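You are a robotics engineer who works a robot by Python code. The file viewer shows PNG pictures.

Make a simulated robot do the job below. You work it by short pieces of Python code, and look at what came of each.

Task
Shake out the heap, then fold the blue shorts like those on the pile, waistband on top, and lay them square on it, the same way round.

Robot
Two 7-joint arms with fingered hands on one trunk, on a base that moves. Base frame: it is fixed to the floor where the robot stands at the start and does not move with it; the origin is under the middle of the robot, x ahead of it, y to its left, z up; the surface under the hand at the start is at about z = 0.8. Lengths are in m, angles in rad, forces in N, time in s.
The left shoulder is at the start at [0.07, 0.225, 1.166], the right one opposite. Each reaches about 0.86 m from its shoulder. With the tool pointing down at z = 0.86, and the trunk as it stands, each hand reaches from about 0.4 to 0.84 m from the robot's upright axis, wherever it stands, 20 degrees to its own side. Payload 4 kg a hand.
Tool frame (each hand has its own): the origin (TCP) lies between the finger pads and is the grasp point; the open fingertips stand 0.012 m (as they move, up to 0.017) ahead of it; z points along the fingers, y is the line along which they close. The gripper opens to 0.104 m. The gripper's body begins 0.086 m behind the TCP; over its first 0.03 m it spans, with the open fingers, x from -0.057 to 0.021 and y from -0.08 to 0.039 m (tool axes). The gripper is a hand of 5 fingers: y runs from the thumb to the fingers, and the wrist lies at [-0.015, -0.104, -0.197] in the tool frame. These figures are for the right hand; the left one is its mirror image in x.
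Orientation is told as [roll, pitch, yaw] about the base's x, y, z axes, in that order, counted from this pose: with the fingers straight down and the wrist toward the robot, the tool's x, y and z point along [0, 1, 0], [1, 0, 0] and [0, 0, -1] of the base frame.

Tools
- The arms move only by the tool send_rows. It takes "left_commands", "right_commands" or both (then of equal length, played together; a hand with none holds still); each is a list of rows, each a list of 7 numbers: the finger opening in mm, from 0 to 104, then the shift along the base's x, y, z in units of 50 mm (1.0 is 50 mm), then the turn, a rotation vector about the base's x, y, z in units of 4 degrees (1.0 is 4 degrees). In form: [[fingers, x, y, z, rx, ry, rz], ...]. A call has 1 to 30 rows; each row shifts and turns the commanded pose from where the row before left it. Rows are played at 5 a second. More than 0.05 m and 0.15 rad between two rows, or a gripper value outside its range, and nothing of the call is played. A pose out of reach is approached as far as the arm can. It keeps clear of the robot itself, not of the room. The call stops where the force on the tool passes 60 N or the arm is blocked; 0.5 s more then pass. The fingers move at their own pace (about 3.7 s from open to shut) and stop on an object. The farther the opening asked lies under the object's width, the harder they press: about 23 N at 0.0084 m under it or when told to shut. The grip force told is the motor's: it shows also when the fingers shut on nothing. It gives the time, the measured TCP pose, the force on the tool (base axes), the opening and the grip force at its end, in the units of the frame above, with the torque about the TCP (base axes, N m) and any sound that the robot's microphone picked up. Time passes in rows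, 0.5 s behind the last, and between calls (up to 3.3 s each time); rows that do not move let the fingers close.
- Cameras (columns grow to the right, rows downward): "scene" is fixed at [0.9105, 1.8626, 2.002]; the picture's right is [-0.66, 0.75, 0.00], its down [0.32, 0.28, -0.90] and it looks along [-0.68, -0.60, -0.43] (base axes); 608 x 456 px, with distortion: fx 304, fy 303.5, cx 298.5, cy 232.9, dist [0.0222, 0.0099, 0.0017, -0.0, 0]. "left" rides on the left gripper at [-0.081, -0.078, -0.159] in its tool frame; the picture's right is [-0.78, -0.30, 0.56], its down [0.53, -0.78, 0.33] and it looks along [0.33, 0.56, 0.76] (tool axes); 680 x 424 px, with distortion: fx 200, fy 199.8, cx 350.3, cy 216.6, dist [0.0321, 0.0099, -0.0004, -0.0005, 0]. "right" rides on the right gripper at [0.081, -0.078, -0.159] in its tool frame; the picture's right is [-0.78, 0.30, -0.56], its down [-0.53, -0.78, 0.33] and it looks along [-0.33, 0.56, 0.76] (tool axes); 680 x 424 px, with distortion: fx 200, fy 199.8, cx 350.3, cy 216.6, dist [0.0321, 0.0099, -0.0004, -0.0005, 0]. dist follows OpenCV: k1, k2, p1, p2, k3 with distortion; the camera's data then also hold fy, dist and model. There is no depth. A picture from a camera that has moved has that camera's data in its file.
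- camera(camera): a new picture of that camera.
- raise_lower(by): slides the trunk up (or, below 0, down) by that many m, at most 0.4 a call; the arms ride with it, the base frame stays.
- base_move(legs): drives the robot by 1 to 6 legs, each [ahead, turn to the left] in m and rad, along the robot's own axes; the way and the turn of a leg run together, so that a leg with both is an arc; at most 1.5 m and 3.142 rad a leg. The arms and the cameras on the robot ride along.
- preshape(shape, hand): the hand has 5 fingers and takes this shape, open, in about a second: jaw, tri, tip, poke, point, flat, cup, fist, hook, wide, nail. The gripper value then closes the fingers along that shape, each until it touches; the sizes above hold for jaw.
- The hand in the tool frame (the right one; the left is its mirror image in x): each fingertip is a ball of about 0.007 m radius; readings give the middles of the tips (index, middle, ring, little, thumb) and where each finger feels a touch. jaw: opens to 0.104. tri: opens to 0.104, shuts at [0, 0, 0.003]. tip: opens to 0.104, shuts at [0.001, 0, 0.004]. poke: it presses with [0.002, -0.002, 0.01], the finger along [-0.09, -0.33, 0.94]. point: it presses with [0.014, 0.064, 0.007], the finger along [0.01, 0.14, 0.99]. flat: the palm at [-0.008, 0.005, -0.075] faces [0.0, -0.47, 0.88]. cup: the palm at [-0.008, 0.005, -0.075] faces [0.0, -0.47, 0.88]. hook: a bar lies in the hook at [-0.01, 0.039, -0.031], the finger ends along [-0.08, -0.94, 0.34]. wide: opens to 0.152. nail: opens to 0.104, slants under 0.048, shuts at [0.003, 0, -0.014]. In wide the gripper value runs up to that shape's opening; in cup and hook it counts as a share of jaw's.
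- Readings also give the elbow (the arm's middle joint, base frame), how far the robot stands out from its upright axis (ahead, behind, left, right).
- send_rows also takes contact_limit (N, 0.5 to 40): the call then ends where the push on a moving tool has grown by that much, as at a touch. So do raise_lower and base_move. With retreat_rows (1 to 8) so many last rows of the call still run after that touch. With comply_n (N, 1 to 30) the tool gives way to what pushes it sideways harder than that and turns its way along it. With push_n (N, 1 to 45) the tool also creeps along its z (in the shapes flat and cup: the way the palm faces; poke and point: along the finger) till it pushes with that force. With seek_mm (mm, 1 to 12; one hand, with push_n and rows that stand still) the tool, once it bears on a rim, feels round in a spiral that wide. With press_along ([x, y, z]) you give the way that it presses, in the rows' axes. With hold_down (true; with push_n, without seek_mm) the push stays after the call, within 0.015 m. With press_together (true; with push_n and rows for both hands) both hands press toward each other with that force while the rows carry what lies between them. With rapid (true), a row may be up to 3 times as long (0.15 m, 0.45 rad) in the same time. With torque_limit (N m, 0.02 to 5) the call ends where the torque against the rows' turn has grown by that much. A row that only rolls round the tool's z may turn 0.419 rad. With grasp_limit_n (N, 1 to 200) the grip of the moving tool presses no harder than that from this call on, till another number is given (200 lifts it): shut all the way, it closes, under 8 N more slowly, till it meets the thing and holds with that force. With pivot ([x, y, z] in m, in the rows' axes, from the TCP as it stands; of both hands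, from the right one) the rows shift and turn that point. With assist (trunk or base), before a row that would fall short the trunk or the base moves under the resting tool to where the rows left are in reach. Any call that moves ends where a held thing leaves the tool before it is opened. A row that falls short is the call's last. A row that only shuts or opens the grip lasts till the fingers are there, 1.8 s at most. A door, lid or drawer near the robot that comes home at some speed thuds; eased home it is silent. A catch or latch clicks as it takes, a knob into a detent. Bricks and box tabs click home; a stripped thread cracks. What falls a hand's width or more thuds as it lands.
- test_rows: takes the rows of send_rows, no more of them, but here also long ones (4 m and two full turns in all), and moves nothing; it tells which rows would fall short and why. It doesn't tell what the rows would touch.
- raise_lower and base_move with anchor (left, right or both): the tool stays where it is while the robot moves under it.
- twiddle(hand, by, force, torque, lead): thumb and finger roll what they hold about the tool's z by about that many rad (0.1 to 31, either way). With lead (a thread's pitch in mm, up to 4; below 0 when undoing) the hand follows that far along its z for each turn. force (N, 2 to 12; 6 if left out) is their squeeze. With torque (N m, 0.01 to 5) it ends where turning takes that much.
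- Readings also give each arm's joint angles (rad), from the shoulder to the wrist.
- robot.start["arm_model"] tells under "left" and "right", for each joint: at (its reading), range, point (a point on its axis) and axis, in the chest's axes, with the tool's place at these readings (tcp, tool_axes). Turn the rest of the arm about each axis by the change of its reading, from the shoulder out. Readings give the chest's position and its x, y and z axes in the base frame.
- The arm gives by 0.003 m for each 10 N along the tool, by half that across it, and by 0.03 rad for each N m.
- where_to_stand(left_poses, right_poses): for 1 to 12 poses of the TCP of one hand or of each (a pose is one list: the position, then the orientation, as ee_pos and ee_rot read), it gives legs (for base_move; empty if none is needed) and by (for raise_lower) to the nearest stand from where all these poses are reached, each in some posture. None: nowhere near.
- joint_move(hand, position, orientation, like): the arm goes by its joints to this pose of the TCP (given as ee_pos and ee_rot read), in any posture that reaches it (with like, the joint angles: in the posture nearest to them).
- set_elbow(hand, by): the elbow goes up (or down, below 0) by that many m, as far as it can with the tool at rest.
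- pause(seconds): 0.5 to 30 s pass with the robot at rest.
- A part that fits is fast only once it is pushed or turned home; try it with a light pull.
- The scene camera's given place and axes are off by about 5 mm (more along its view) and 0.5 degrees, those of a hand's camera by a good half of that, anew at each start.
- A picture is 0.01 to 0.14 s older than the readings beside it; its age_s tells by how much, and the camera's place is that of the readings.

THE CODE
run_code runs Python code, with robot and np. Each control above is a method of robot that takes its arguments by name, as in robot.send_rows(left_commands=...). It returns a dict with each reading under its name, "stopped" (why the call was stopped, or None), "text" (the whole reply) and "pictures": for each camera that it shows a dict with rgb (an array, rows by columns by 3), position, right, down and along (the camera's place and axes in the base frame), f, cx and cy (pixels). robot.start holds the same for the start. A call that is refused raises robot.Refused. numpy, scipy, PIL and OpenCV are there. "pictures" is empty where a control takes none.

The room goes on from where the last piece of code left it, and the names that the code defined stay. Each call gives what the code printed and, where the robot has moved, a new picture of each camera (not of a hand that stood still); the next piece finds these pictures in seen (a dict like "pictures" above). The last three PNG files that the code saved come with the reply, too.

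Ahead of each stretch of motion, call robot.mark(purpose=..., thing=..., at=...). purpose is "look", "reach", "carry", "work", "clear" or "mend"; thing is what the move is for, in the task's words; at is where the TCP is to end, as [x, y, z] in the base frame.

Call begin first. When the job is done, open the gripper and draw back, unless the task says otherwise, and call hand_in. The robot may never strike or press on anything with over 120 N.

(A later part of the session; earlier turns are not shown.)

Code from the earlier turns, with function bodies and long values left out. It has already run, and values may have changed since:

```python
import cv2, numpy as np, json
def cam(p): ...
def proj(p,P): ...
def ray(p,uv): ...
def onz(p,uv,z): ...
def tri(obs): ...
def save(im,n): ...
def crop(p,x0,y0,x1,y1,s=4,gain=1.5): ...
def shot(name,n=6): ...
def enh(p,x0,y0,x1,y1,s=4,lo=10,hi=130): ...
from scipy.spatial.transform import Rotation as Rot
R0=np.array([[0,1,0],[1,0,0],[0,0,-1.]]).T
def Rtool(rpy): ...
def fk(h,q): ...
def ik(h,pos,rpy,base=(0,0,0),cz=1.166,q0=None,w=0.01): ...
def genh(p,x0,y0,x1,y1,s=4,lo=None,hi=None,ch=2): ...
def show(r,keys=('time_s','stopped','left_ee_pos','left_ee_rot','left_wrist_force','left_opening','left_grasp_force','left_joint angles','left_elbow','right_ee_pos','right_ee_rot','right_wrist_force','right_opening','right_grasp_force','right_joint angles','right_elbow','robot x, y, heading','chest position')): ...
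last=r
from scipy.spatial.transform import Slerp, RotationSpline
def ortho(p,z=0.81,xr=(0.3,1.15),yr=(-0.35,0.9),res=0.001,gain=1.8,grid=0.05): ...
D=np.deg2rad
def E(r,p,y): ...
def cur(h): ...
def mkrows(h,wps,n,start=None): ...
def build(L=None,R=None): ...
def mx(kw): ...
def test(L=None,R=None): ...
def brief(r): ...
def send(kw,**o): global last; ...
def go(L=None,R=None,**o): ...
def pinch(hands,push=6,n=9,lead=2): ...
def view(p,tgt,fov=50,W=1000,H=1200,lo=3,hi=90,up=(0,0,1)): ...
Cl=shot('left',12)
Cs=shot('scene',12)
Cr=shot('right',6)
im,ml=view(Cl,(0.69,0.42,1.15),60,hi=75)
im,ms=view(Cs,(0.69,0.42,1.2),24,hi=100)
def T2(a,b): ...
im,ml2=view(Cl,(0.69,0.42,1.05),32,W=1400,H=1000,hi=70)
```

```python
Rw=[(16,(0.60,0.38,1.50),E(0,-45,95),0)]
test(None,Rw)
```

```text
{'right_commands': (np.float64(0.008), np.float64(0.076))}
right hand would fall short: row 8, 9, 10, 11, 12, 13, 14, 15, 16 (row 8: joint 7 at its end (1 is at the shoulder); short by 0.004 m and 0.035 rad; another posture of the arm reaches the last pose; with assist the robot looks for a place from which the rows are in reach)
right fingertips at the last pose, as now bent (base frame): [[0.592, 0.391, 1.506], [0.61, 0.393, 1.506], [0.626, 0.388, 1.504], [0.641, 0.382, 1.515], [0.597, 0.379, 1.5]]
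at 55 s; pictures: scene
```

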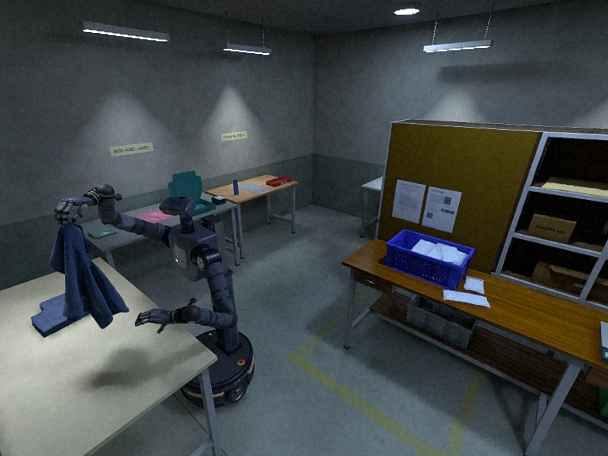

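```python
def basep():
    c=last['chest position'];a=last['chest axes'][0]
    return (c[0],c[1],np.arctan2(a[1],a[0]) if False else last['robot x, y, heading'][2]),c[2]
bp,cz=basep()
def ikpath(h,p1,e1,n=6,q=None,start=None,bp_=None,cz_=None,verbose=False):
    p0,r0=cur(h) if start is None else start
    b,c=basep();b=bp_ or b;c=cz_ or c
    q=np.array(last[h+'_joint angles'] if q is None else q);sl=Slerp([0,1],Rot.concatenate([r0,e1]));worst=0
    for a in np.linspace(1/n,1,n):
        q,e=ik(h,p0*(1-a)+a*np.array(p1),sl(a).as_euler('xyz'),b,c,q);worst=max(worst,e)
        if verbose: print(q,e)
    el=Rot.from_euler('z',b[2]).apply(fk(h,q)[2][3])+[b[0],b[1],c]
    return q,worst,el
for pos in [(0.60,0.38,1.5),(0.55,0.30,1.5)]:
  for pit in (-30,-45,-65,-85):
    for yaw in (60,80,95):
        q,e,el=ikpath('right',pos,E(0,pit,yaw),4);print(pos,pit,yaw,np.round(q,2),round(e,3),el)
```

```text
(0.6, 0.38, 1.5) -30 60 [ 2.09  0.21 -0.72  1.16 -1.57  1.44 -2.95] 0.016 [0.4525 0.0632 1.3414]
(0.6, 0.38, 1.5) -30 80 [ 1.92  0.14 -0.46  1.28 -1.57  1.53 -2.95] 0.082 [0.4796 0.0812 1.2959]
(0.6, 0.38, 1.5) -30 95 [ 1.83  0.02 -0.23  1.31 -1.57  1.67 -2.95] 0.129 [0.4925 0.117  1.2692]
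(0.6, 0.38, 1.5) -45 60 [ 1.95  0.3  -0.68  1.37 -1.62  1.19 -2.92] 0.0 [0.4669 0.0322 1.2996]
(0.6, 0.38, 1.5) -45 80 [ 1.8   0.21 -0.46  1.42 -1.57  1.27 -2.95] 0.064 [0.4887 0.0577 1.2594]
(0.6, 0.38, 1.5) -45 95 [ 1.71  0.06 -0.23  1.42 -1.57  1.44 -2.95] 0.113 [0.5013 0.1025 1.2334]
(0.6, 0.38, 1.5) -65 60 [ 1.77  0.42 -0.7   1.67 -1.83  0.79 -2.73] 0.0 [ 0.4732 -0.0061  1.2412]
(0.6, 0.38, 1.5) -65 80 [ 1.65  0.32 -0.53  1.61 -1.57  0.84 -2.95] 0.046 [0.4907 0.024  1.2084]
(0.6, 0.38, 1.5) -65 95 [ 1.55  0.13 -0.28  1.59 -1.57  1.05 -2.95] 0.095 [0.5059 0.0819 1.1796]
(0.6, 0.38, 1.5) -85 60 [ 1.57  0.44 -0.71  1.84 -2.38  0.44 -2.33] 0.0 [ 0.4794 -0.0119  1.183 ]
(0.6, 0.38, 1.5) -85 80 [ 1.55  0.44 -0.71  1.73 -1.57  0.27 -2.95] 0.031 [ 0.4807 -0.0096  1.1765]
(0.6, 0.38, 1.5) -85 95 [ 1.41  0.22 -0.44  1.73 -1.57  0.53 -2.95] 0.081 [0.4994 0.0526 1.1345]
(0.55, 0.3, 1.5) -30 60 [ 2.03  0.31 -0.5   1.29 -1.57  1.66 -2.95] 0.001 [0.4528 0.0282 1.3245]
(0.55, 0.3, 1.5) -30 80 [ 1.89  0.15 -0.19  1.34 -1.57  1.8  -2.95] 0.059 [0.4818 0.0722 1.2872]
(0.55, 0.3, 1.5) -30 95 [ 1.83 -0.    0.04  1.33 -1.55  1.96 -2.95] 0.096 [0.4915 0.118  1.2721]
(0.55, 0.3, 1.5) -45 60 [ 1.93  0.49 -0.58  1.55 -1.51  1.3  -2.87] 0.0 [ 0.4469 -0.0278  1.2862]
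(0.55, 0.3, 1.5) -45 80 [ 1.75  0.2  -0.16  1.5  -1.57  1.57 -2.95] 0.045 [0.492  0.0548 1.2449]
(0.55, 0.3, 1.5) -45 95 [ 1.72  0.    0.1   1.45 -1.57  1.77 -2.95] 0.083 [0.5016 0.1157 1.2347]
(0.55, 0.3, 1.5) -65 60 [ 1.72  0.61 -0.54  1.83 -1.67  0.9  -2.74] 0.0 [ 0.4455 -0.0626  1.2238]
(0.55, 0.3, 1.5) -65 80 [ 1.55  0.28 -0.17  1.71 -1.57  1.18 -2.95] 0.033 [0.4949 0.0297 1.1796]
(0.55, 0.3, 1.5) -65 95 [ 1.53  0.02  0.09  1.64 -1.57  1.44 -2.95] 0.07 [0.5083 0.1081 1.1731]
(0.55, 0.3, 1.5) -85 60 [ 1.53  0.69 -0.59  2.02 -2.14  0.47 -2.38] 0.0 [ 0.4369 -0.0824  1.1739]
(0.55, 0.3, 1.5) -85 80 [ 1.37  0.41 -0.3   1.89 -1.57  0.63 -2.95] 0.025 [ 0.4782 -0.0086  1.1241]
(0.55, 0.3, 1.5) -85 95 [ 1.33  0.08 -0.01  1.82 -1.57  0.98 -2.95] 0.062 [0.5015 0.091  1.1066]
at 55 s; pictures: none, as the robot has not moved
```

```python
Rw=[(14,(0.57,0.32,1.50),E(0,-55,57),0)]
Lw=[(6,(0.62,0.67,1.07),E(0,-55,-62),80),(14,(0.68,0.59,1.09),E(0,-70,-80),80)]
test(Lw,Rw)
print(ikpath('left',(0.68,0.59,1.09),E(0,-70,-80)))
```

```text
{'left_commands': (np.float64(0.016), np.float64(0.056)), 'right_commands': (np.float64(0.014), np.float64(0.042))}
every row is in reach
left fingertips at the last pose, as now bent (base frame): [[0.677, 0.57, 1.133], [0.694, 0.572, 1.133], [0.709, 0.579, 1.135], [0.722, 0.595, 1.14], [0.677, 0.603, 1.044]]
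right fingertips at the last pose, as now bent (base frame): [[0.57, 0.332, 1.508], [0.585, 0.322, 1.508], [0.595, 0.309, 1.505], [0.602, 0.293, 1.515], [0.567, 0.32, 1.5]]
(array([ 0.678 ,  0.3605,  0.3152,  1.2773,  2.0201, -1.6502, -1.0612]), np.float64(1.9132405129701684e-06), array([0.395 , 0.692 , 0.9402]))
at 55 s; pictures: scene
```

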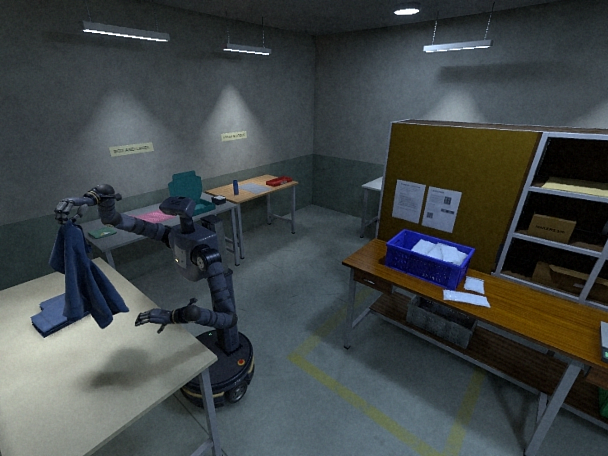

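```python
robot.mark(purpose="reach",thing="waistband of the blue shorts",at=[0.68,0.59,1.09])
go(Lw,Rw)
def settle(name='scene',maxn=30,tol=6):
    prev=None;k=0
    for i in range(maxn):
        r=robot.camera(camera=name);g=cv2.GaussianBlur(r['pictures'][name]['rgb'].astype(np.float32).mean(2),(0,0),1.5)
        if prev is not None:
            k=k+1 if np.abs(g-prev).max()<tol else 0
            if k>=2: break
        prev=g
    return i
print(settle('left'))
Cl=shot('left',12);Cs=shot('scene',10)
im,ml=view(Cl,(0.60,0.36,1.15),60,hi=75);save(im,'a')
im,ms=view(Cs,(0.58,0.34,1.2),24,hi=100);save(im,'b')
```

```text
t 58.6 stopped None
left [0.6793, 0.5898, 1.0898] [  0.1 -70.1 -80.4] F [-0.2, 0.8, 0.2] open 0.0799 grip 0.1 q [0.672, 0.38, 0.297, 1.281, 2.047, -1.635, -1.065] elb [0.393, 0.696, 0.939]
right [0.5694, 0.32, 1.4996] [ -0.2 -55.2  57. ] F [0.3, -4.3, -4.8] open 0.0083 grip 22.3 q [1.852, 0.522, -0.627, 1.672, -1.658, 1.061, -2.77] elb [0.449, -0.037, 1.262]
   left joints allow a turn about the tool's z of: [1.047, -4.363]
   right joints allow a turn about the tool's z of: [2.967, 0.0]
26
at 64 s; pictures: scene, right, left, a.png, b.png
```

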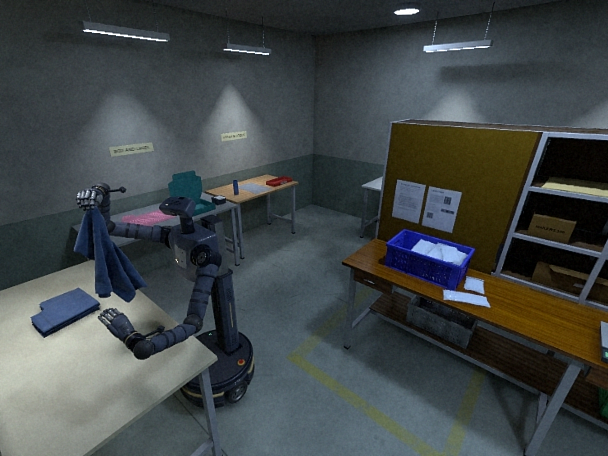

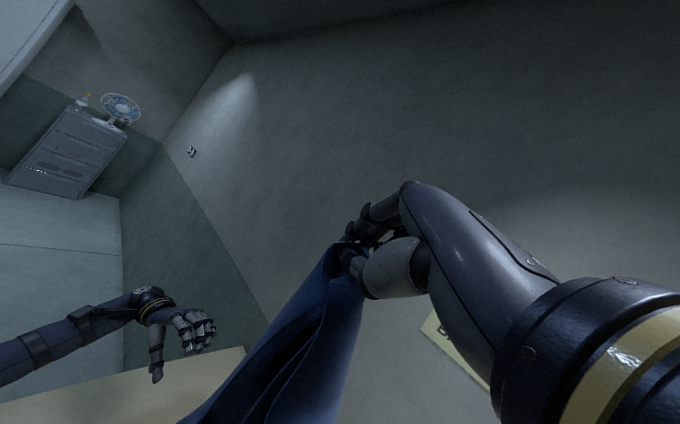

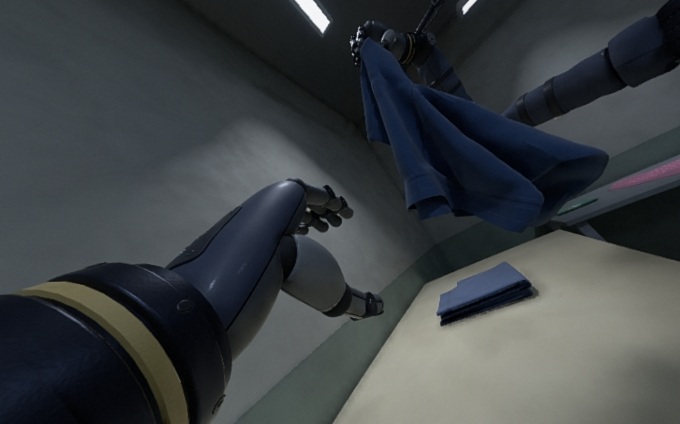

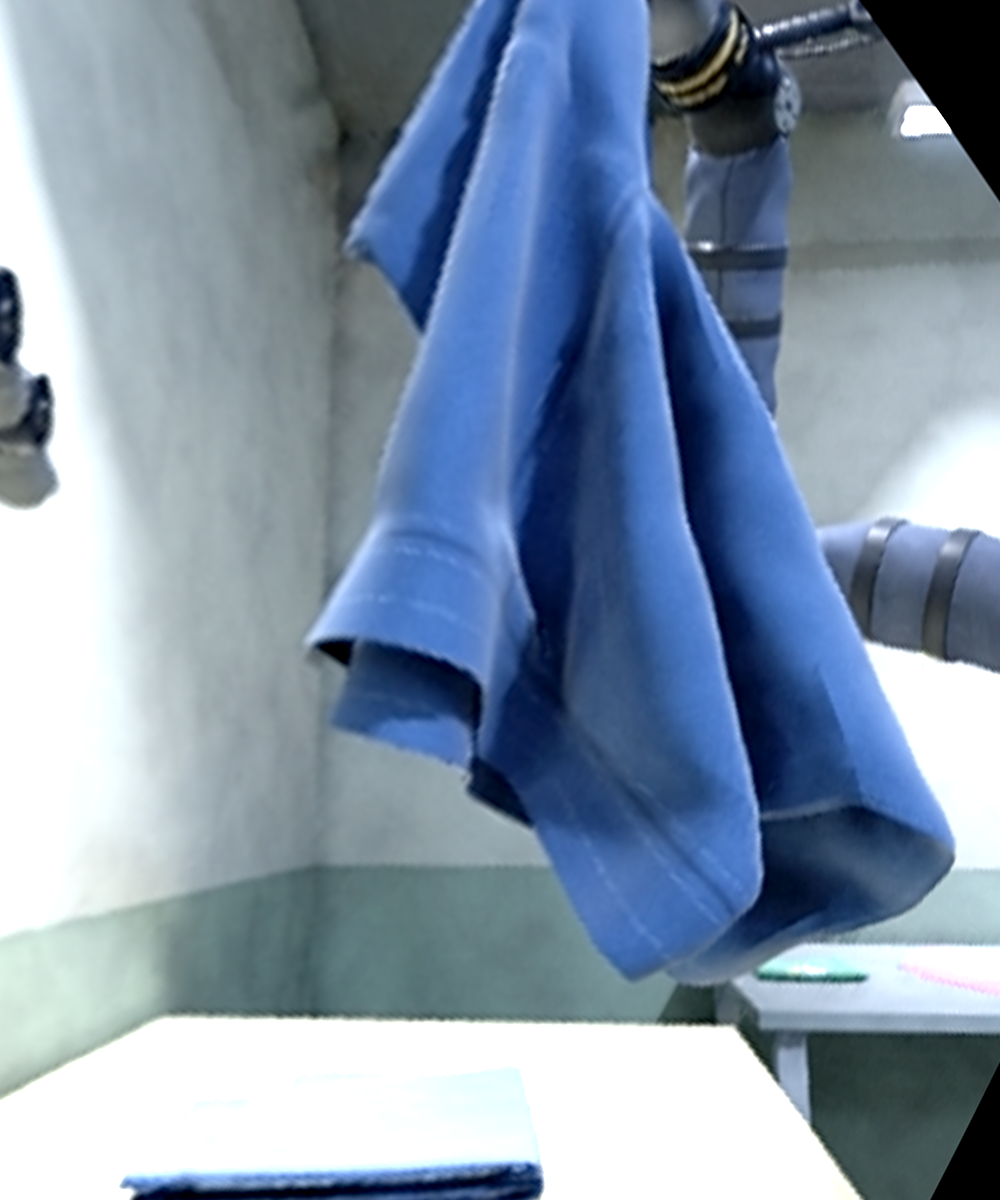

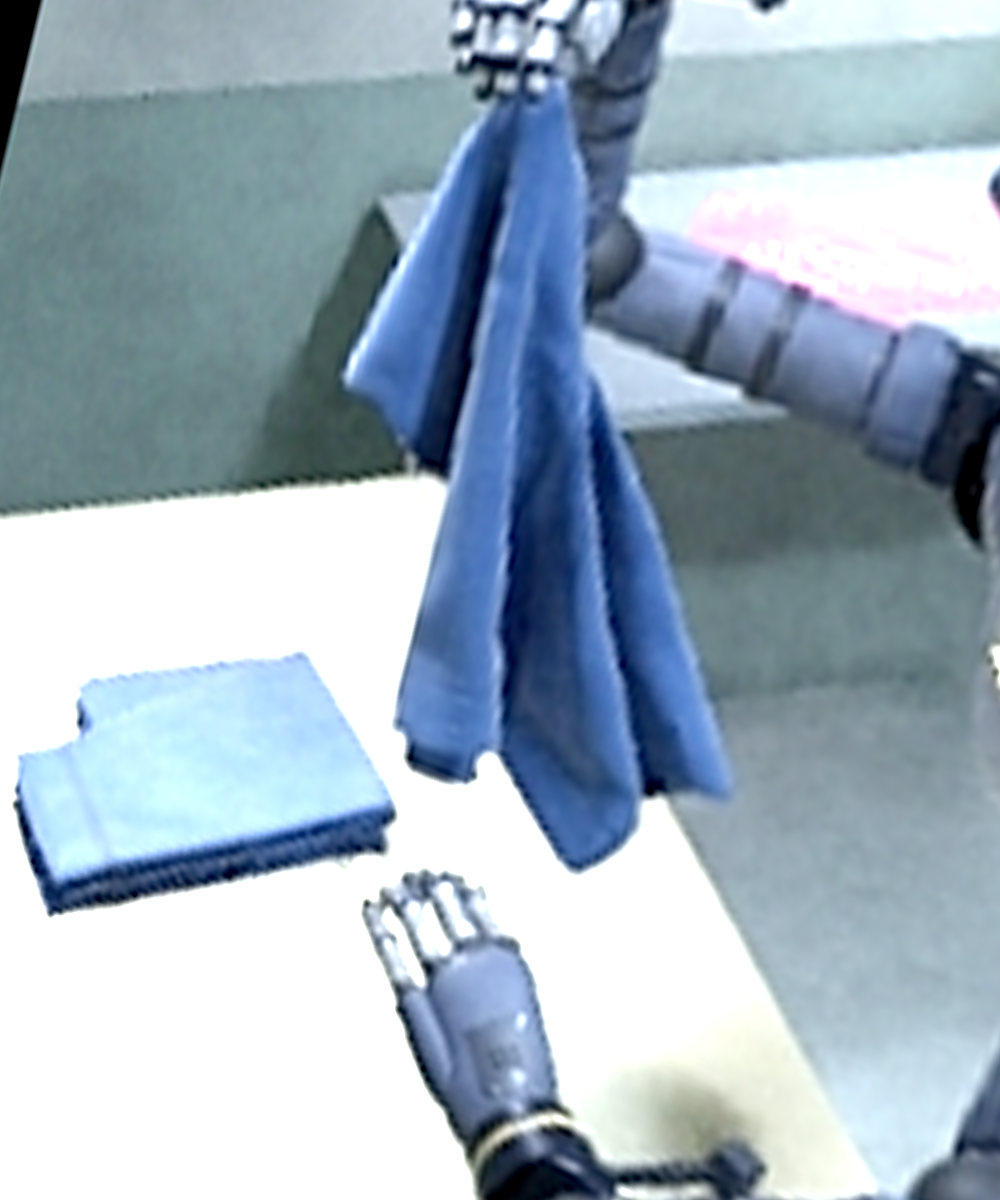

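```python
for n,a,b in [('corner',(630,980),(577,870)),('wb in',(480,755),(498,752)),('side',(757,895),(637,820)),('side2',(735,922),(620,845)),('tube L',(305,643),(397,725)),('legB',(953,855),(732,797)),('legA',(347,248),(345,380))]:
    print(n,T2(a,b))
print('left tips',[proj(Cs,np.array(last['left_ee_pos'])+Rtool(last['left_ee_rot'])@np.array(t)) for t in last['left_fingertips'][:3]],ms([(455,878),(430,876),(408,878)]))
print('right tips',[proj(Cs,np.array(last['right_ee_pos'])+Rtool(last['right_ee_rot'])@np.array(t)) for t in last['right_fingertips'][:3]],ms([(537,88),(507,88),(483,88)]))
im,ml2=view(Cl,(0.56,0.40,1.08),30,W=1400,H=1100,hi=65);save(im,'a')
```

```text
corner (array([0.5466, 0.3814, 1.0186]), [np.float64(0.00881120813723896), np.float64(0.00881120813723913)])
wb in (array([0.5963, 0.3589, 1.0965]), [np.float64(0.01243681911988541), np.float64(0.01243681911988556)])
side (array([0.502 , 0.3649, 1.0431]), [np.float64(0.007007583809208406), np.float64(0.007007583809208291)])
side2 (array([0.5144, 0.3792, 1.0349]), [np.float64(0.004642310650920149), np.float64(0.004642310650920263)])
tube L (array([0.6613, 0.3796, 1.1358]), [np.float64(0.009971023590809765), np.float64(0.009971023590809501)])
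legB (array([0.4371, 0.3672, 1.0555]), [np.float64(0.004400053662216392), np.float64(0.004400053662216321)])
legA (array([0.6728, 0.3017, 1.3377]), [np.float64(0.005793781553938038), np.float64(0.005793781553938047)])
left tips [array([[106.2905, 314.2061]]), array([[102.3327, 316.5616]]), array([[ 98.4155, 318.8416]])] [[110.9005 308.387 ]
 [107.0274 309.4385]
 [103.7227 310.8448]]
right tips [array([[ 89.8952, 211.4616]]), array([[ 85.2328, 211.6674]]), array([[ 81.8946, 212.3343]])] [[ 92.4097 207.3658]
 [ 87.729  208.1721]
 [ 83.9309 208.8255]]
at 64 s; pictures: a.png
```

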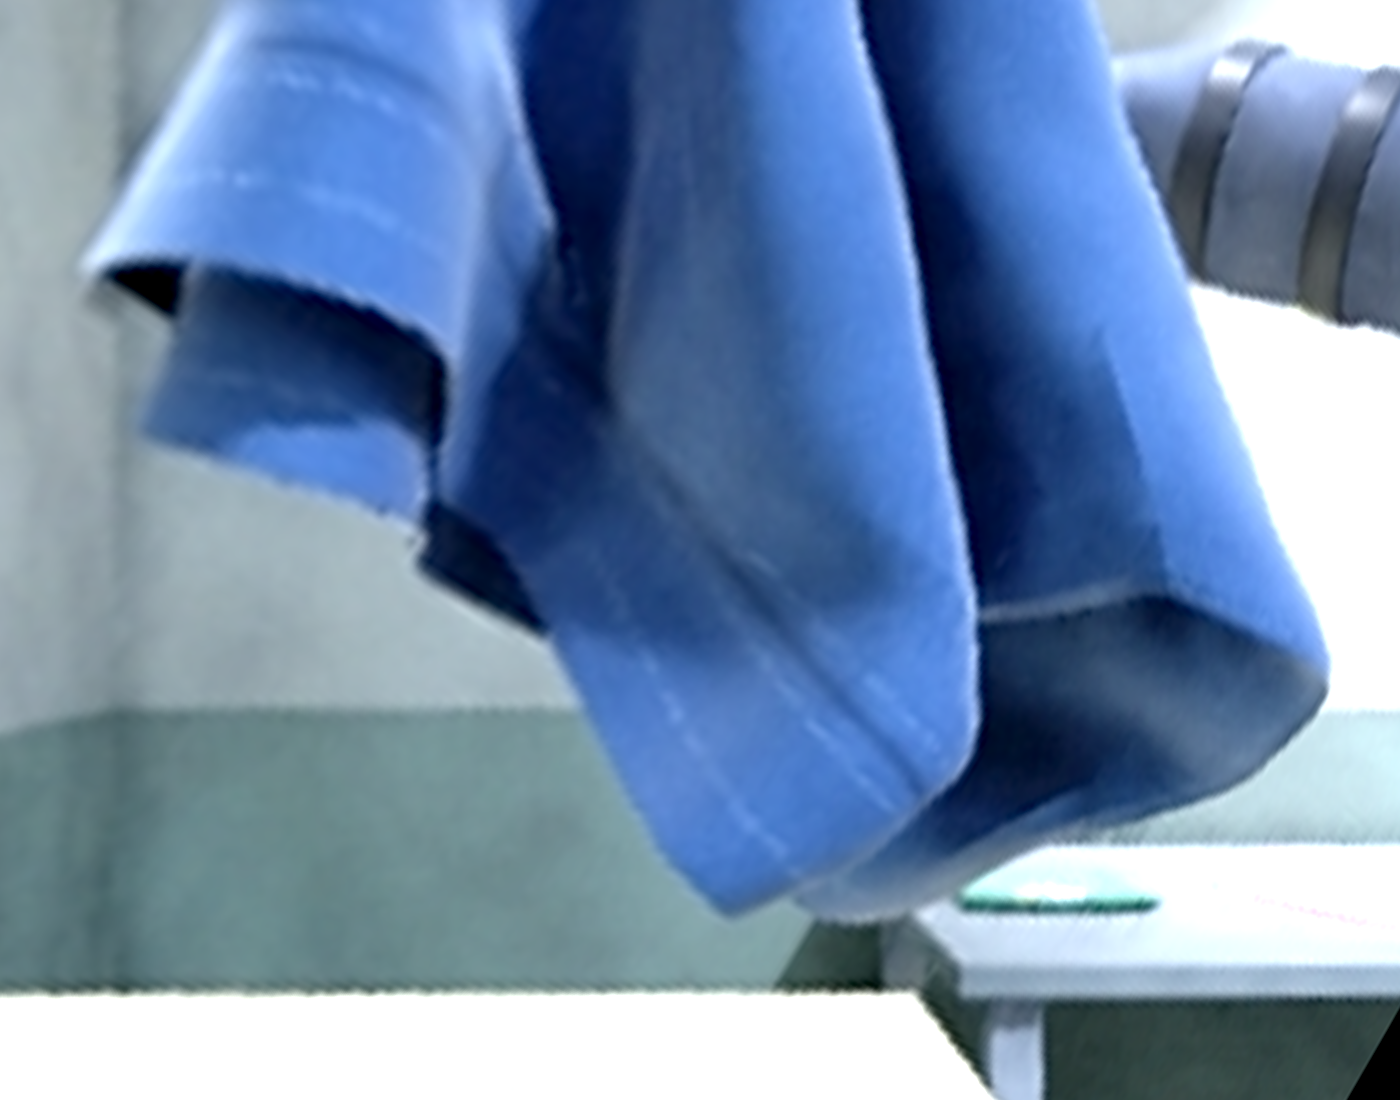

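```python
def fromaxes(z,y):
    z=np.array(z,float);z/=np.linalg.norm(z);y=np.array(y,float);y-=z*(y@z);y/=np.linalg.norm(y)
    return Rot.from_matrix(np.c_[np.cross(y,z),y,z]@R0.T)
def palmup(a,bear):
    h=np.array([np.cos(D(bear)),np.sin(D(bear)),0]);u=np.array([0,0,1.])
    return fromaxes(h*np.cos(D(a))+u*np.sin(D(a)),h*np.sin(D(a))-u*np.cos(D(a)))
RU=palmup(58,-85)
hand_axis=cur('left')[1].apply(R0@np.array([0,0.6,0.8]));print(hand_axis)
RM=Rot.from_rotvec(-hand_axis*D(90))*cur('left')[1]
print(RM.apply(R0.T), (RU*RM.inv()).magnitude())
Lw=[(12,(0.62,0.55,1.09),RM,65),(24,(0.545,0.44,1.085),RU,56)]
Rw=[(20,(0.57,0.32,1.62),None,0)]
test(Lw,Rw)
q,e,el=ikpath('left',(0.62,0.55,1.09),RM);print(q,e,el)
q,e,el=ikpath('left',(0.545,0.44,1.085),RU,q=q,start=(np.array([0.62,0.55,1.09]),RM));print(q,e,el)
print('pile FL in scene',proj(Cs,[0.852,0.067,0.848]),'seen (44,332)')
```

```text
[ 0.1613 -0.9426  0.2924]
[[ 0.05   -0.2881 -0.9563]
 [ 0.8853 -0.4305  0.176 ]
 [-0.4624 -0.8554  0.2335]] 1.6011173026108312
{'left_commands': (np.float64(0.013), np.float64(0.133)), 'right_commands': (np.float64(0.008), np.float64(0.0))}
every row is in reach
left fingertips at the last pose, as now bent (base frame): [[0.554, 0.399, 1.064], [0.537, 0.397, 1.064], [0.521, 0.397, 1.06], [0.505, 0.404, 1.047], [0.542, 0.479, 1.113]]
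right fingertips at the last pose, as now bent (base frame): [[0.57, 0.332, 1.628], [0.584, 0.321, 1.628], [0.595, 0.309, 1.625], [0.602, 0.293, 1.635], [0.567, 0.32, 1.62]]
[ 0.4325  0.4681  0.0846  1.4947  2.2374 -1.3946  0.3675] 1.489819164744265e-06 [0.3292 0.7215 0.9073]
[ 0.1253  0.6308 -0.2784  1.9816  2.4925 -0.9374  1.6647] 1.55683027049254e-06 [0.2415 0.7628 0.9005]
pile FL in scene [[ 45.7898 332.8653]] seen (44,332)
at 64 s; pictures: scene
```

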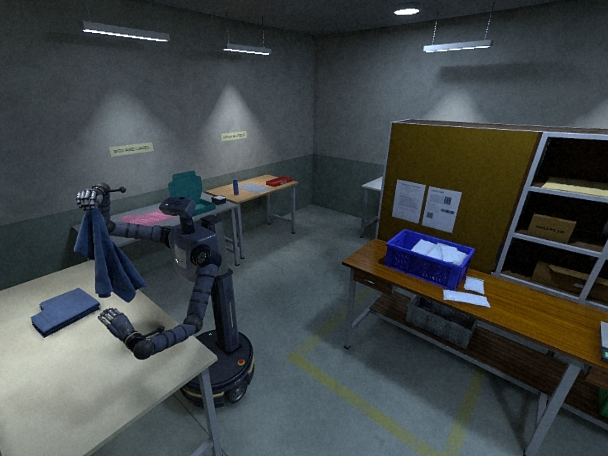

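```python
Cl1=Cl;uv1={'corner':ml((630,980))[0],'side':ml((735,922))[0],'wb':ml((530,820))[0]};tcp1=np.array(last['right_ee_pos'])
robot.mark(purpose="reach",thing="waistband corner of the blue shorts",at=[0.545,0.44,1.085])
go(Lw,Rw)
print(settle('left',15))
Cl=shot('left',10);Cs=shot('scene',8)
im,ml=view(Cl,(0.55,0.39,1.16),70,hi=75);save(im,'a')
im,ms=view(Cs,(0.56,0.38,1.2),16,hi=100);save(im,'b')
```

```text
t 69.3 stopped None
left [0.5455, 0.4397, 1.0847] [-179.9   31.7  -85.1] F [0.4, -2.7, -1.3] open 0.0574 grip 0.0 q [0.106, 0.585, -0.232, 1.979, 2.443, -0.974, 1.703] elb [0.239, 0.75, 0.892]
right [0.5698, 0.3198, 1.6197] [ -0.1 -55.2  56.9] F [-0.9, -3.0, -3.2] open 0.0083 grip 22.8 q [2.166, 0.335, -0.632, 1.155, -1.573, 1.18, -2.971] elb [0.427, 0.02, 1.357]
   left joints allow a turn about the tool's z of: [1.396, -1.571]
   right joints allow a turn about the tool's z of: [1.92, 0.0]
14
at 70 s; pictures: scene, right, left, a.png, b.png
```

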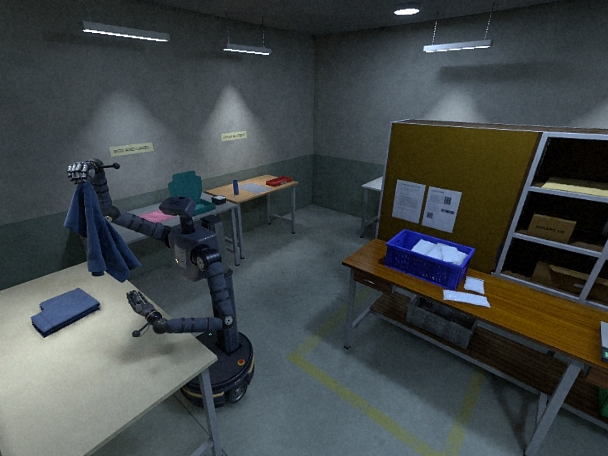

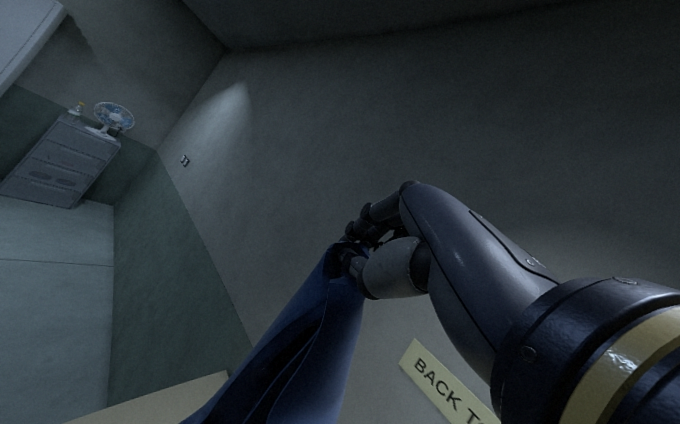

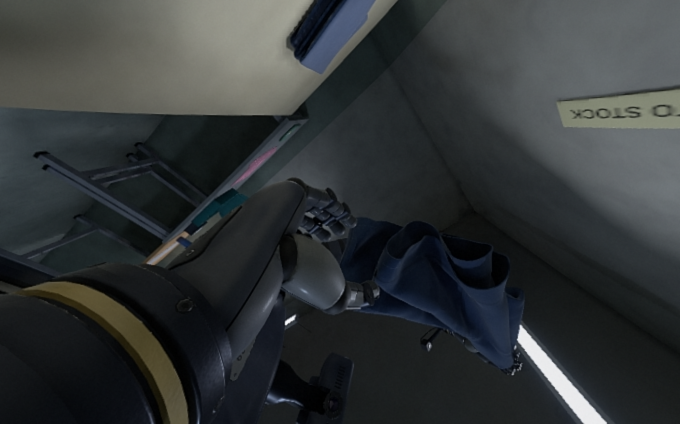

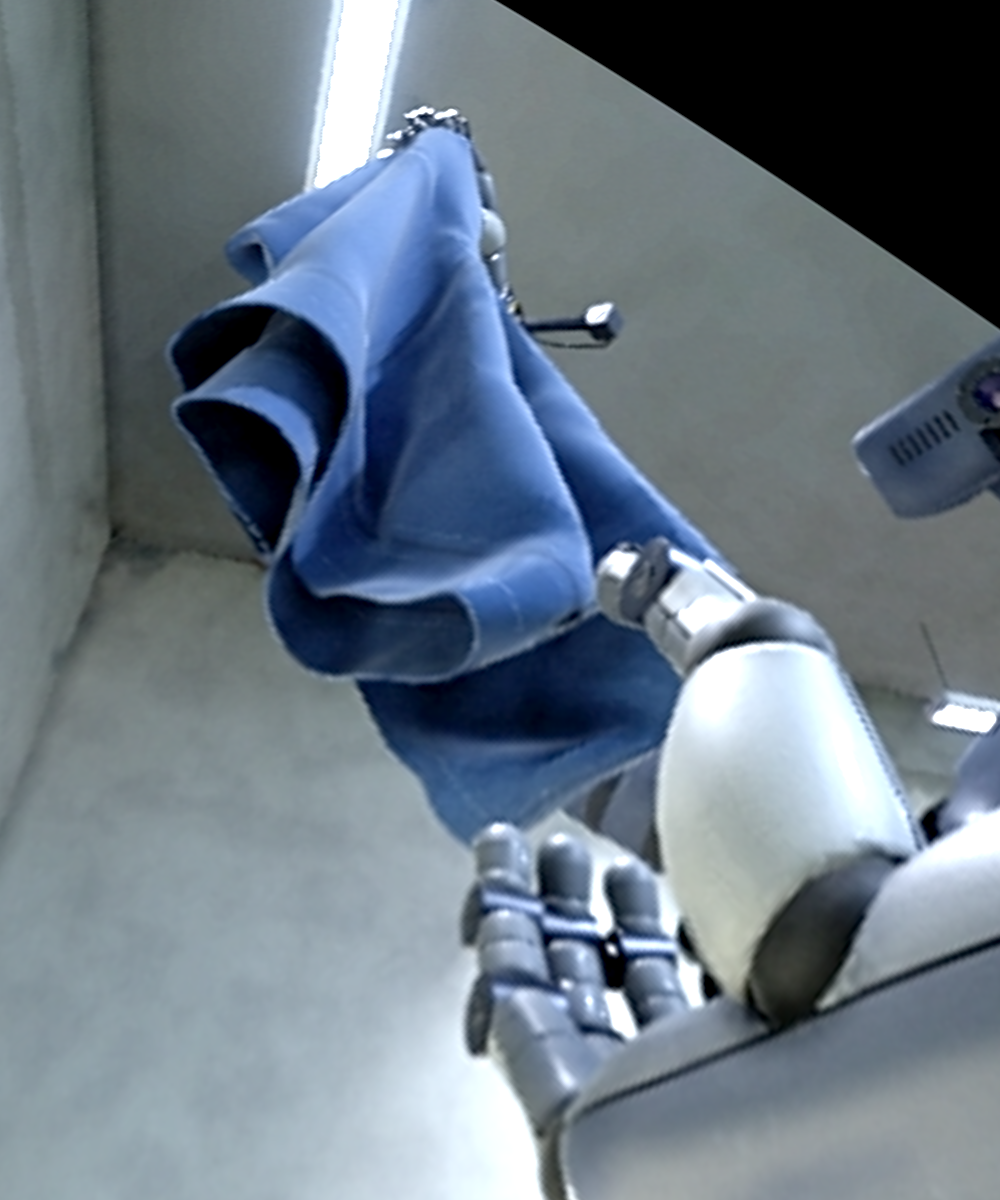

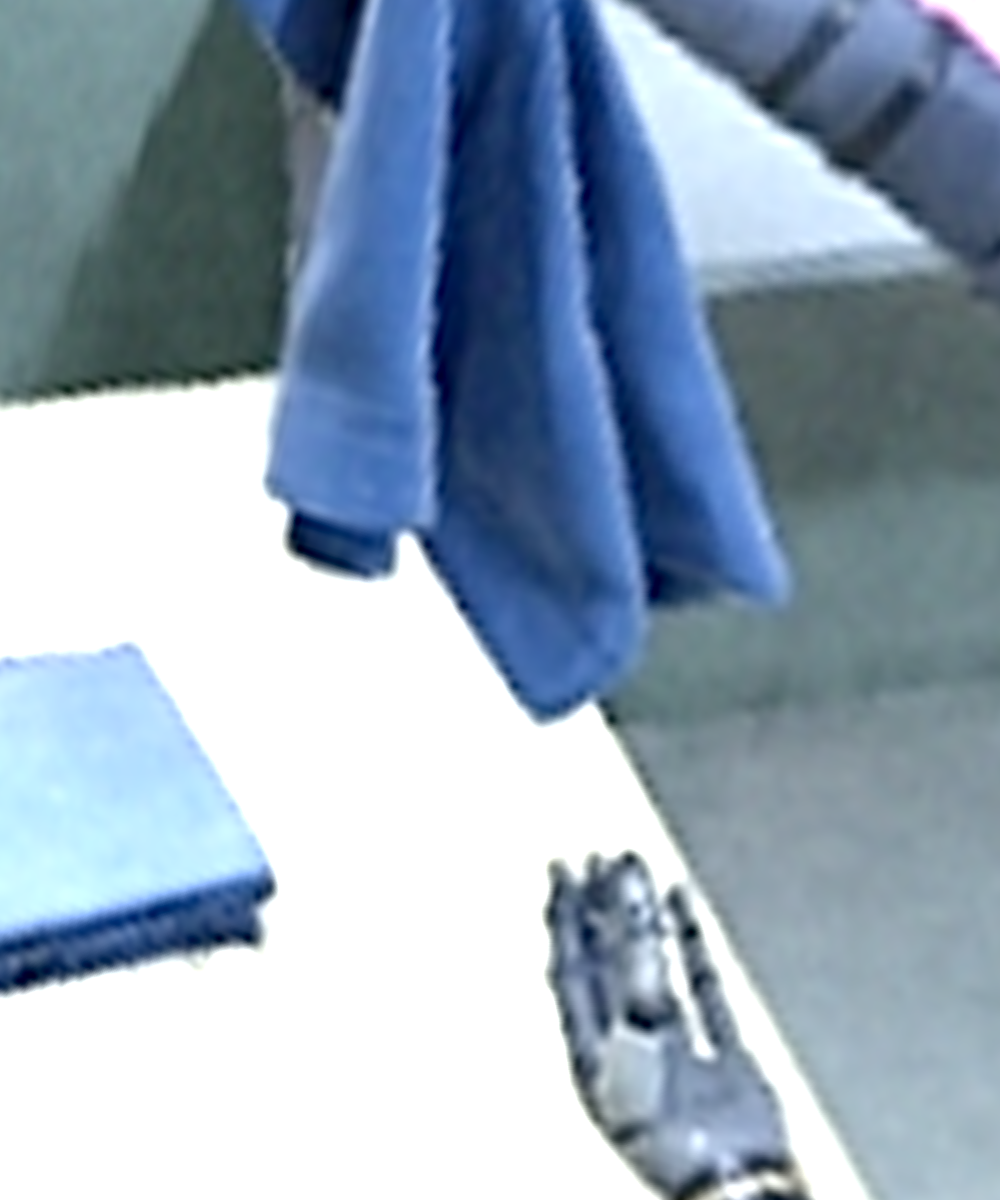

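```python
Cl1s=dict(Cl1);Cl1s['position']=np.array(Cl1['position'])+np.array(last['right_ee_pos'])-tcp1
for uv in [(472,635),(465,610),(470,660)]:
    print(uv,tri([(Cl1s,uv1['corner']),(Cl,ml(uv)[0])]))
print('side',tri([(Cl1s,uv1['side']),(Cl,ml((575,610))[0])]))
print('wb front',tri([(Cl1s,uv1['wb']),(Cl,ml((330,597))[0])]),tri([(Cl1s,uv1['wb']),(Cl,ml((380,602))[0])]))
print('wb back',tri([(Cl1s,uv1['wb']),(Cl,ml((340,678))[0])]))
print(Cl['position'])
```

```text
(472, 635) (array([0.5583, 0.3973, 1.1384]), [np.float64(0.0026222118378534595), np.float64(0.0026222118378534673)])
(465, 610) (array([0.5607, 0.4059, 1.1401]), [np.float64(0.004743938238740528), np.float64(0.004743938238740564)])
(470, 660) (array([0.557 , 0.3871, 1.1367]), [np.float64(0.0016861464174488068), np.float64(0.001686146417449)])
side (array([0.5242, 0.3959, 1.1565]), [np.float64(0.0025774423862039353), np.float64(0.0025774423862037965)])
wb front (array([0.5954, 0.3379, 1.188 ]), [np.float64(0.005015439363897939), np.float64(0.005015439363897954)]) (array([0.5863, 0.3447, 1.1866]), [np.float64(0.003912696465766378), np.float64(0.0039126964657666555)])
wb back (array([0.5908, 0.288 , 1.1866]), [np.float64(0.002186928660217534), np.float64(0.0021869286602174296)])
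[0.6135 0.5965 0.9906]
at 70 s; pictures: none, as the robot has not moved
```

```python
RG=palmup(55,-108)
Lw=[(5,(0.560,0.412,1.115),RG,62),(10,(0.548,0.377,1.163),RG,62)]
test(Lw)
robot.mark(purpose="reach",thing="waistband corner of the blue shorts",at=[0.548,0.377,1.163])
go(Lw)
Cl=shot('left',6)
im,ml=view(Cl,last['left_ee_pos'],55,W=1100,H=1000,hi=75);save(im,'a')
```

```text
{'left_commands': (np.float64(0.014), np.float64(0.081))}
every row is in reach
left fingertips at the last pose, as now bent (base frame): [[0.543, 0.345, 1.146], [0.527, 0.351, 1.146], [0.512, 0.358, 1.143], [0.499, 0.368, 1.133], [0.556, 0.404, 1.187]]
t 72.1 stopped None
left [0.5476, 0.3775, 1.1637] [-179.9   35.4 -108.1] F [0.2, -1.4, -3.8] open 0.0624 grip 0.1 q [0.56, 0.513, -0.456, 1.833, 2.473, -1.164, 1.99] elb [0.36, 0.723, 0.929]
right [0.5701, 0.3199, 1.6197] [ -0.1 -55.2  56.9] F [0.5, -1.1, -2.5] open 0.0083 grip 22.8 q [2.166, 0.335, -0.632, 1.155, -1.573, 1.18, -2.971] elb [0.427, 0.02, 1.357]
   left joints allow a turn about the tool's z of: [1.745, -1.222]
at 73 s; pictures: scene, left, a.png
```

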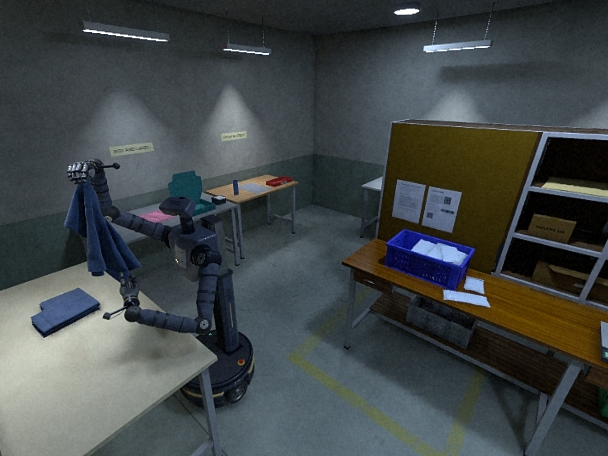

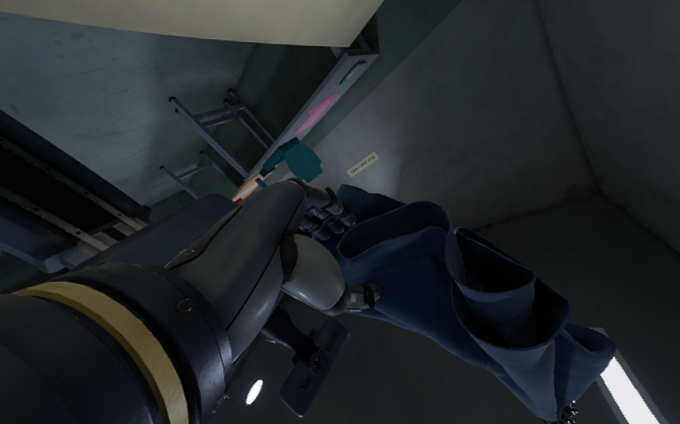

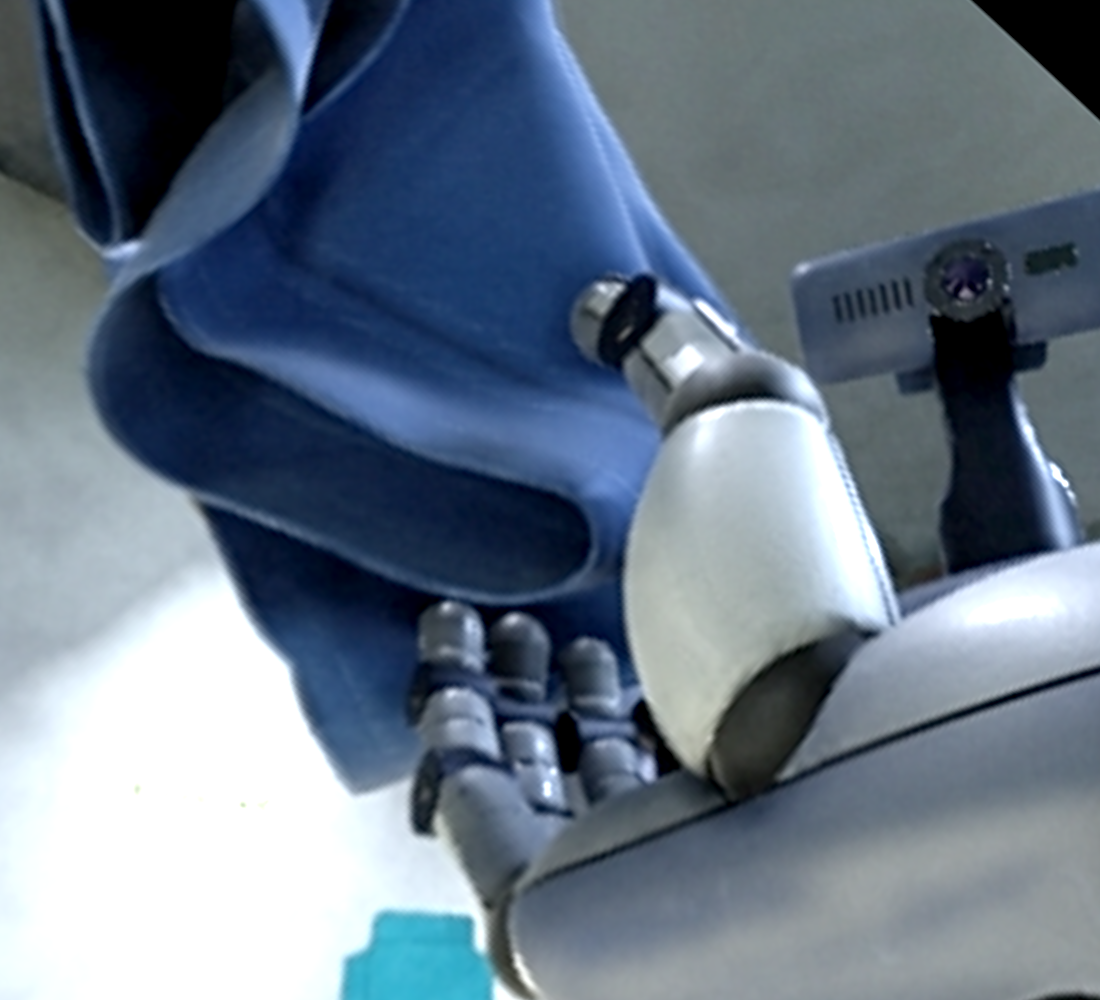

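```python
def intool(h,P): return (np.array(P)-last[h+'_ee_pos'])@Rtool(last[h+'_ee_rot'])
for uv in [(592,545),(580,580),(580,510)]:
    X,e=tri([(Cl1s,uv1['corner']),(Cl,ml(uv)[0])]);print(X,e,intool('left',X))
for uv in [(300,390),(380,440),(300,545)]:
    X,e=tri([(Cl1s,uv1['wb']),(Cl,ml(uv)[0])]);print(X,e,intool('left',X))
print(intool('left',[0.5242,0.3959,1.1565]))
```

```text
[0.5578 0.3999 1.1409] [np.float64(0.003341619062037617), np.float64(0.003341619062037188)] [-0.0027 -0.0067 -0.0328]
[0.5563 0.3942 1.1383] [np.float64(0.0012525903528595493), np.float64(0.0012525903528597595)] [-0.0031 -0.0005 -0.0315]
[0.5599 0.4014 1.1435] [np.float64(0.006417460051023229), np.float64(0.00641746005102313)] [-0.0042 -0.01   -0.0319]
[0.5892 0.345  1.1866] [np.float64(0.0011670500832897243), np.float64(0.0011670500832896861)] [-0.0497  0.0013  0.029 ]
[0.583  0.3584 1.1805] [np.float64(0.009461249917319368), np.float64(0.009461249917319422)] [-0.0396 -0.0039  0.0178]
[0.5815 0.3244 1.1748] [np.float64(0.015740510511915884), np.float64(0.015740510511915908)] [-0.0488  0.0261  0.0321]
[ 0.028  -0.0042 -0.0117]
at 73 s; pictures: none, as the robot has not moved
```

```python
go(L=[(8,None,None,0),(12,None,None,0)])
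print(last['left_fingertips'])
Cl=shot('left',6)
im,ml=view(Cl,last['left_ee_pos'],55,W=1100,H=1000,hi=75);save(im,'a')
```

```text
t 77.1 stopped None
left [0.5476, 0.3774, 1.1637] [-179.9   35.4 -108.1] F [0.2, -1.5, -3.7] open 0.0059 grip 22.8 q [0.56, 0.511, -0.456, 1.833, 2.473, -1.164, 1.988] elb [0.36, 0.723, 0.929]
right [0.57, 0.3198, 1.6197] [ -0.1 -55.2  56.9] F [0.6, -1.1, -2.5] open 0.0083 grip 22.7 q [2.166, 0.335, -0.632, 1.155, -1.573, 1.18, -2.971] elb [0.427, 0.02, 1.357]
   left joints allow a turn about the tool's z of: [1.745, -1.222]
[[-0.0039, 0.0119, 0.0041], [0.012, 0.009, 0.0031], [0.0281, 0.0053, -0.0005], [0.0432, 0.006, -0.0113], [-0.0007, -0.0039, -0.0003]]
at 79 s; pictures: scene, left, a.png
```

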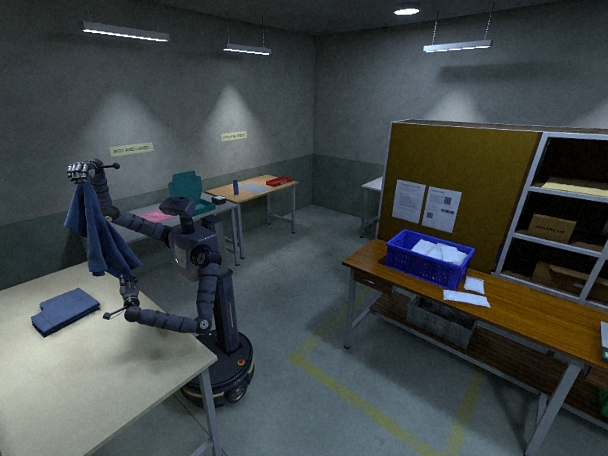

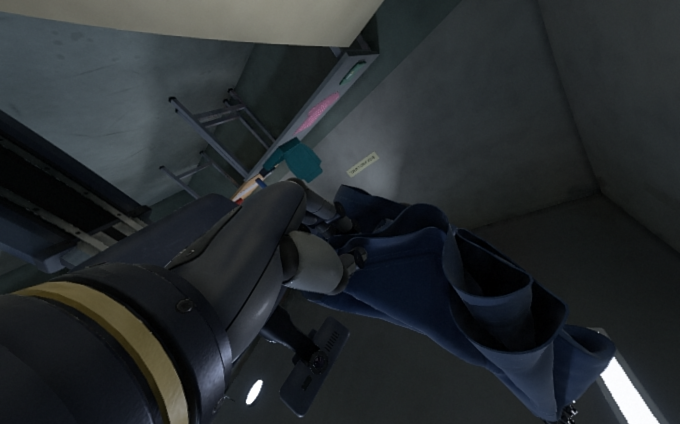

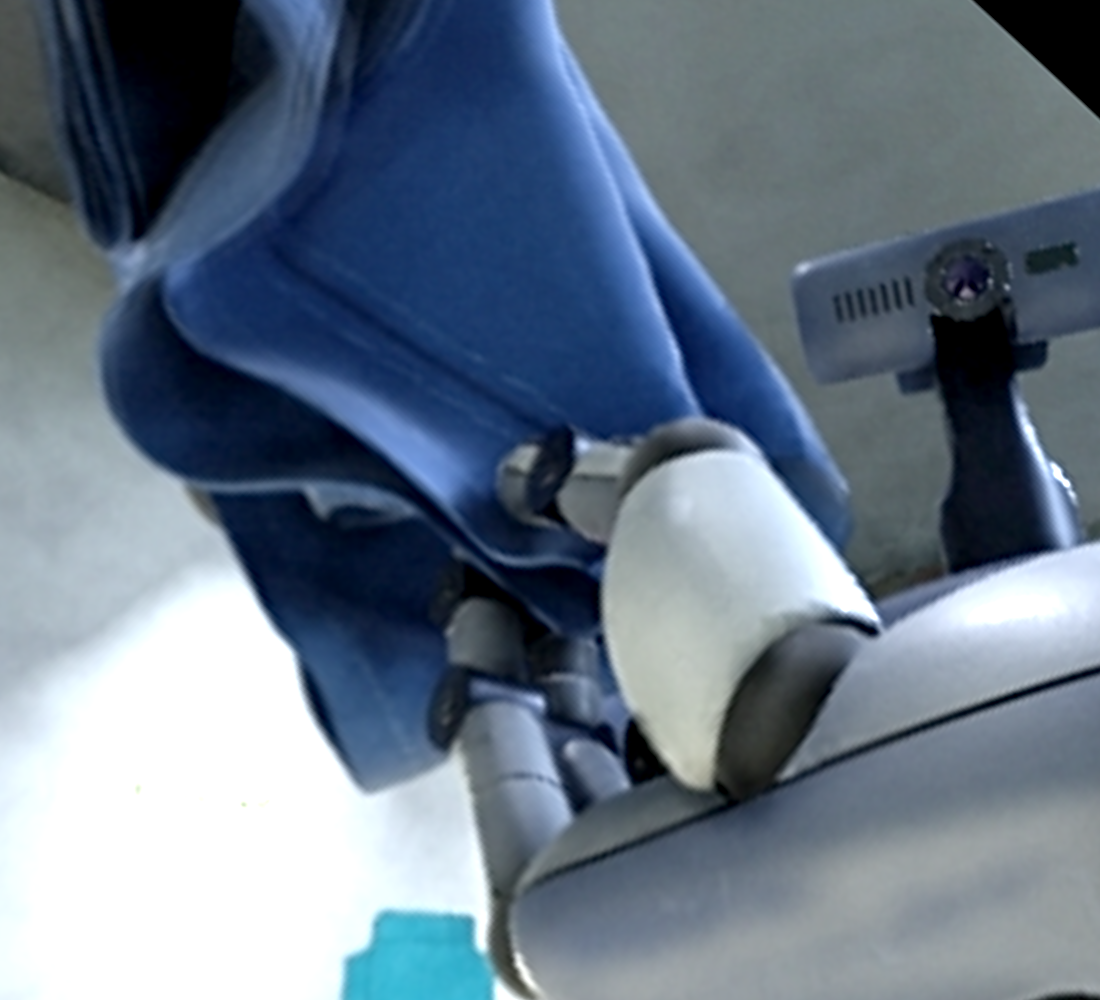

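```python
RL1=Rot.from_euler('z',D(-5))*RM
RL2=E(0,-45,-45)
print((RL1*cur('left')[1].inv()).magnitude(),(RL2*RL1.inv()).magnitude())
Lw=[(14,(0.60,0.47,1.30),RL1,0),(28,(0.66,0.47,1.52),RL2,0)]
Rw=[(14,(0.59,0.16,1.38),E(0,-58,35),0),(28,(0.61,0.20,1.23),E(0,-60,20),0)]
test(Lw,Rw)
kw=build(Lw,Rw)
pl=np.array(last['left_ee_pos'])+np.cumsum(np.array(kw['left_commands'])[:,1:4],0)*.05
pr=np.array(last['right_ee_pos'])+np.cumsum(np.array(kw['right_commands'])[:,1:4],0)*.05
print(np.linalg.norm(pl-pr,axis=1))
```

```text
1.7228294124365517 1.7801466137696327
{'left_commands': (np.float64(0.02), np.float64(0.127)), 'right_commands': (np.float64(0.025), np.float64(0.027))}
every row is in reach
left fingertips at the last pose, as now bent (base frame): [[0.662, 0.457, 1.525], [0.674, 0.471, 1.523], [0.682, 0.488, 1.523], [0.687, 0.503, 1.532], [0.656, 0.47, 1.517]]
right fingertips at the last pose, as now bent (base frame): [[0.617, 0.209, 1.239], [0.622, 0.192, 1.239], [0.623, 0.176, 1.236], [0.619, 0.159, 1.245], [0.608, 0.201, 1.231]]
[0.4485 0.4337 0.4167 0.3984 0.38   0.3626 0.3472 0.3347 0.3257 0.3201 0.3178 0.3179 0.3192 0.3203 0.3133 0.3078 0.3044 0.3038 0.3062 0.3118 0.3201
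 0.3306 0.3427 0.3556 0.3685 0.3805 0.391  0.3994]
at 81 s; pictures: scene
```

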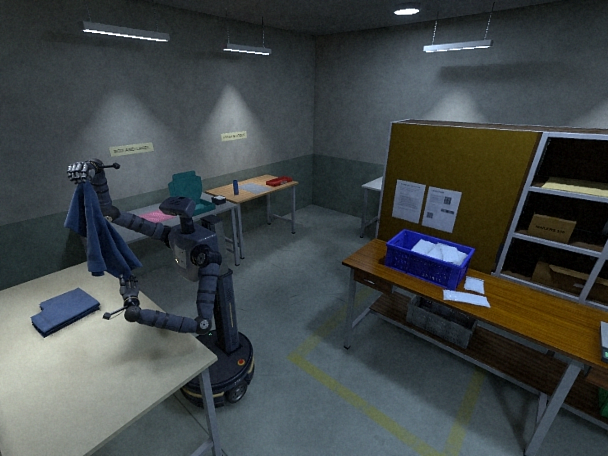

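```python
robot.mark(purpose="work",thing="blue shorts (turn them waistband up to shake out)",at=[0.66,0.47,1.52])
go(Lw,Rw)
```

```text
t 86.9 stopped None
left [0.6602, 0.4699, 1.5196] [ -0.1 -45.  -45.1] F [0.5, -1.0, -3.8] open 0.0 grip 23.8 q [1.937, 0.473, -0.506, 1.274, 1.37, -1.41, 0.106] elb [0.462, 0.709, 1.29]
right [0.6098, 0.1995, 1.2304] [  0.5 -59.9  19.7] F [-1.8, -1.1, 0.2] open 0.0083 grip 22.6 q [0.991, 0.972, -0.574, 2.501, -2.756, 1.072, -2.126] elb [0.343, -0.147, 1.074]
   left joints allow a turn about the tool's z of: [1.047, -2.269]
   right joints allow a turn about the tool's z of: [0.0, -0.698]
at 87 s; pictures: scene, right, left
```

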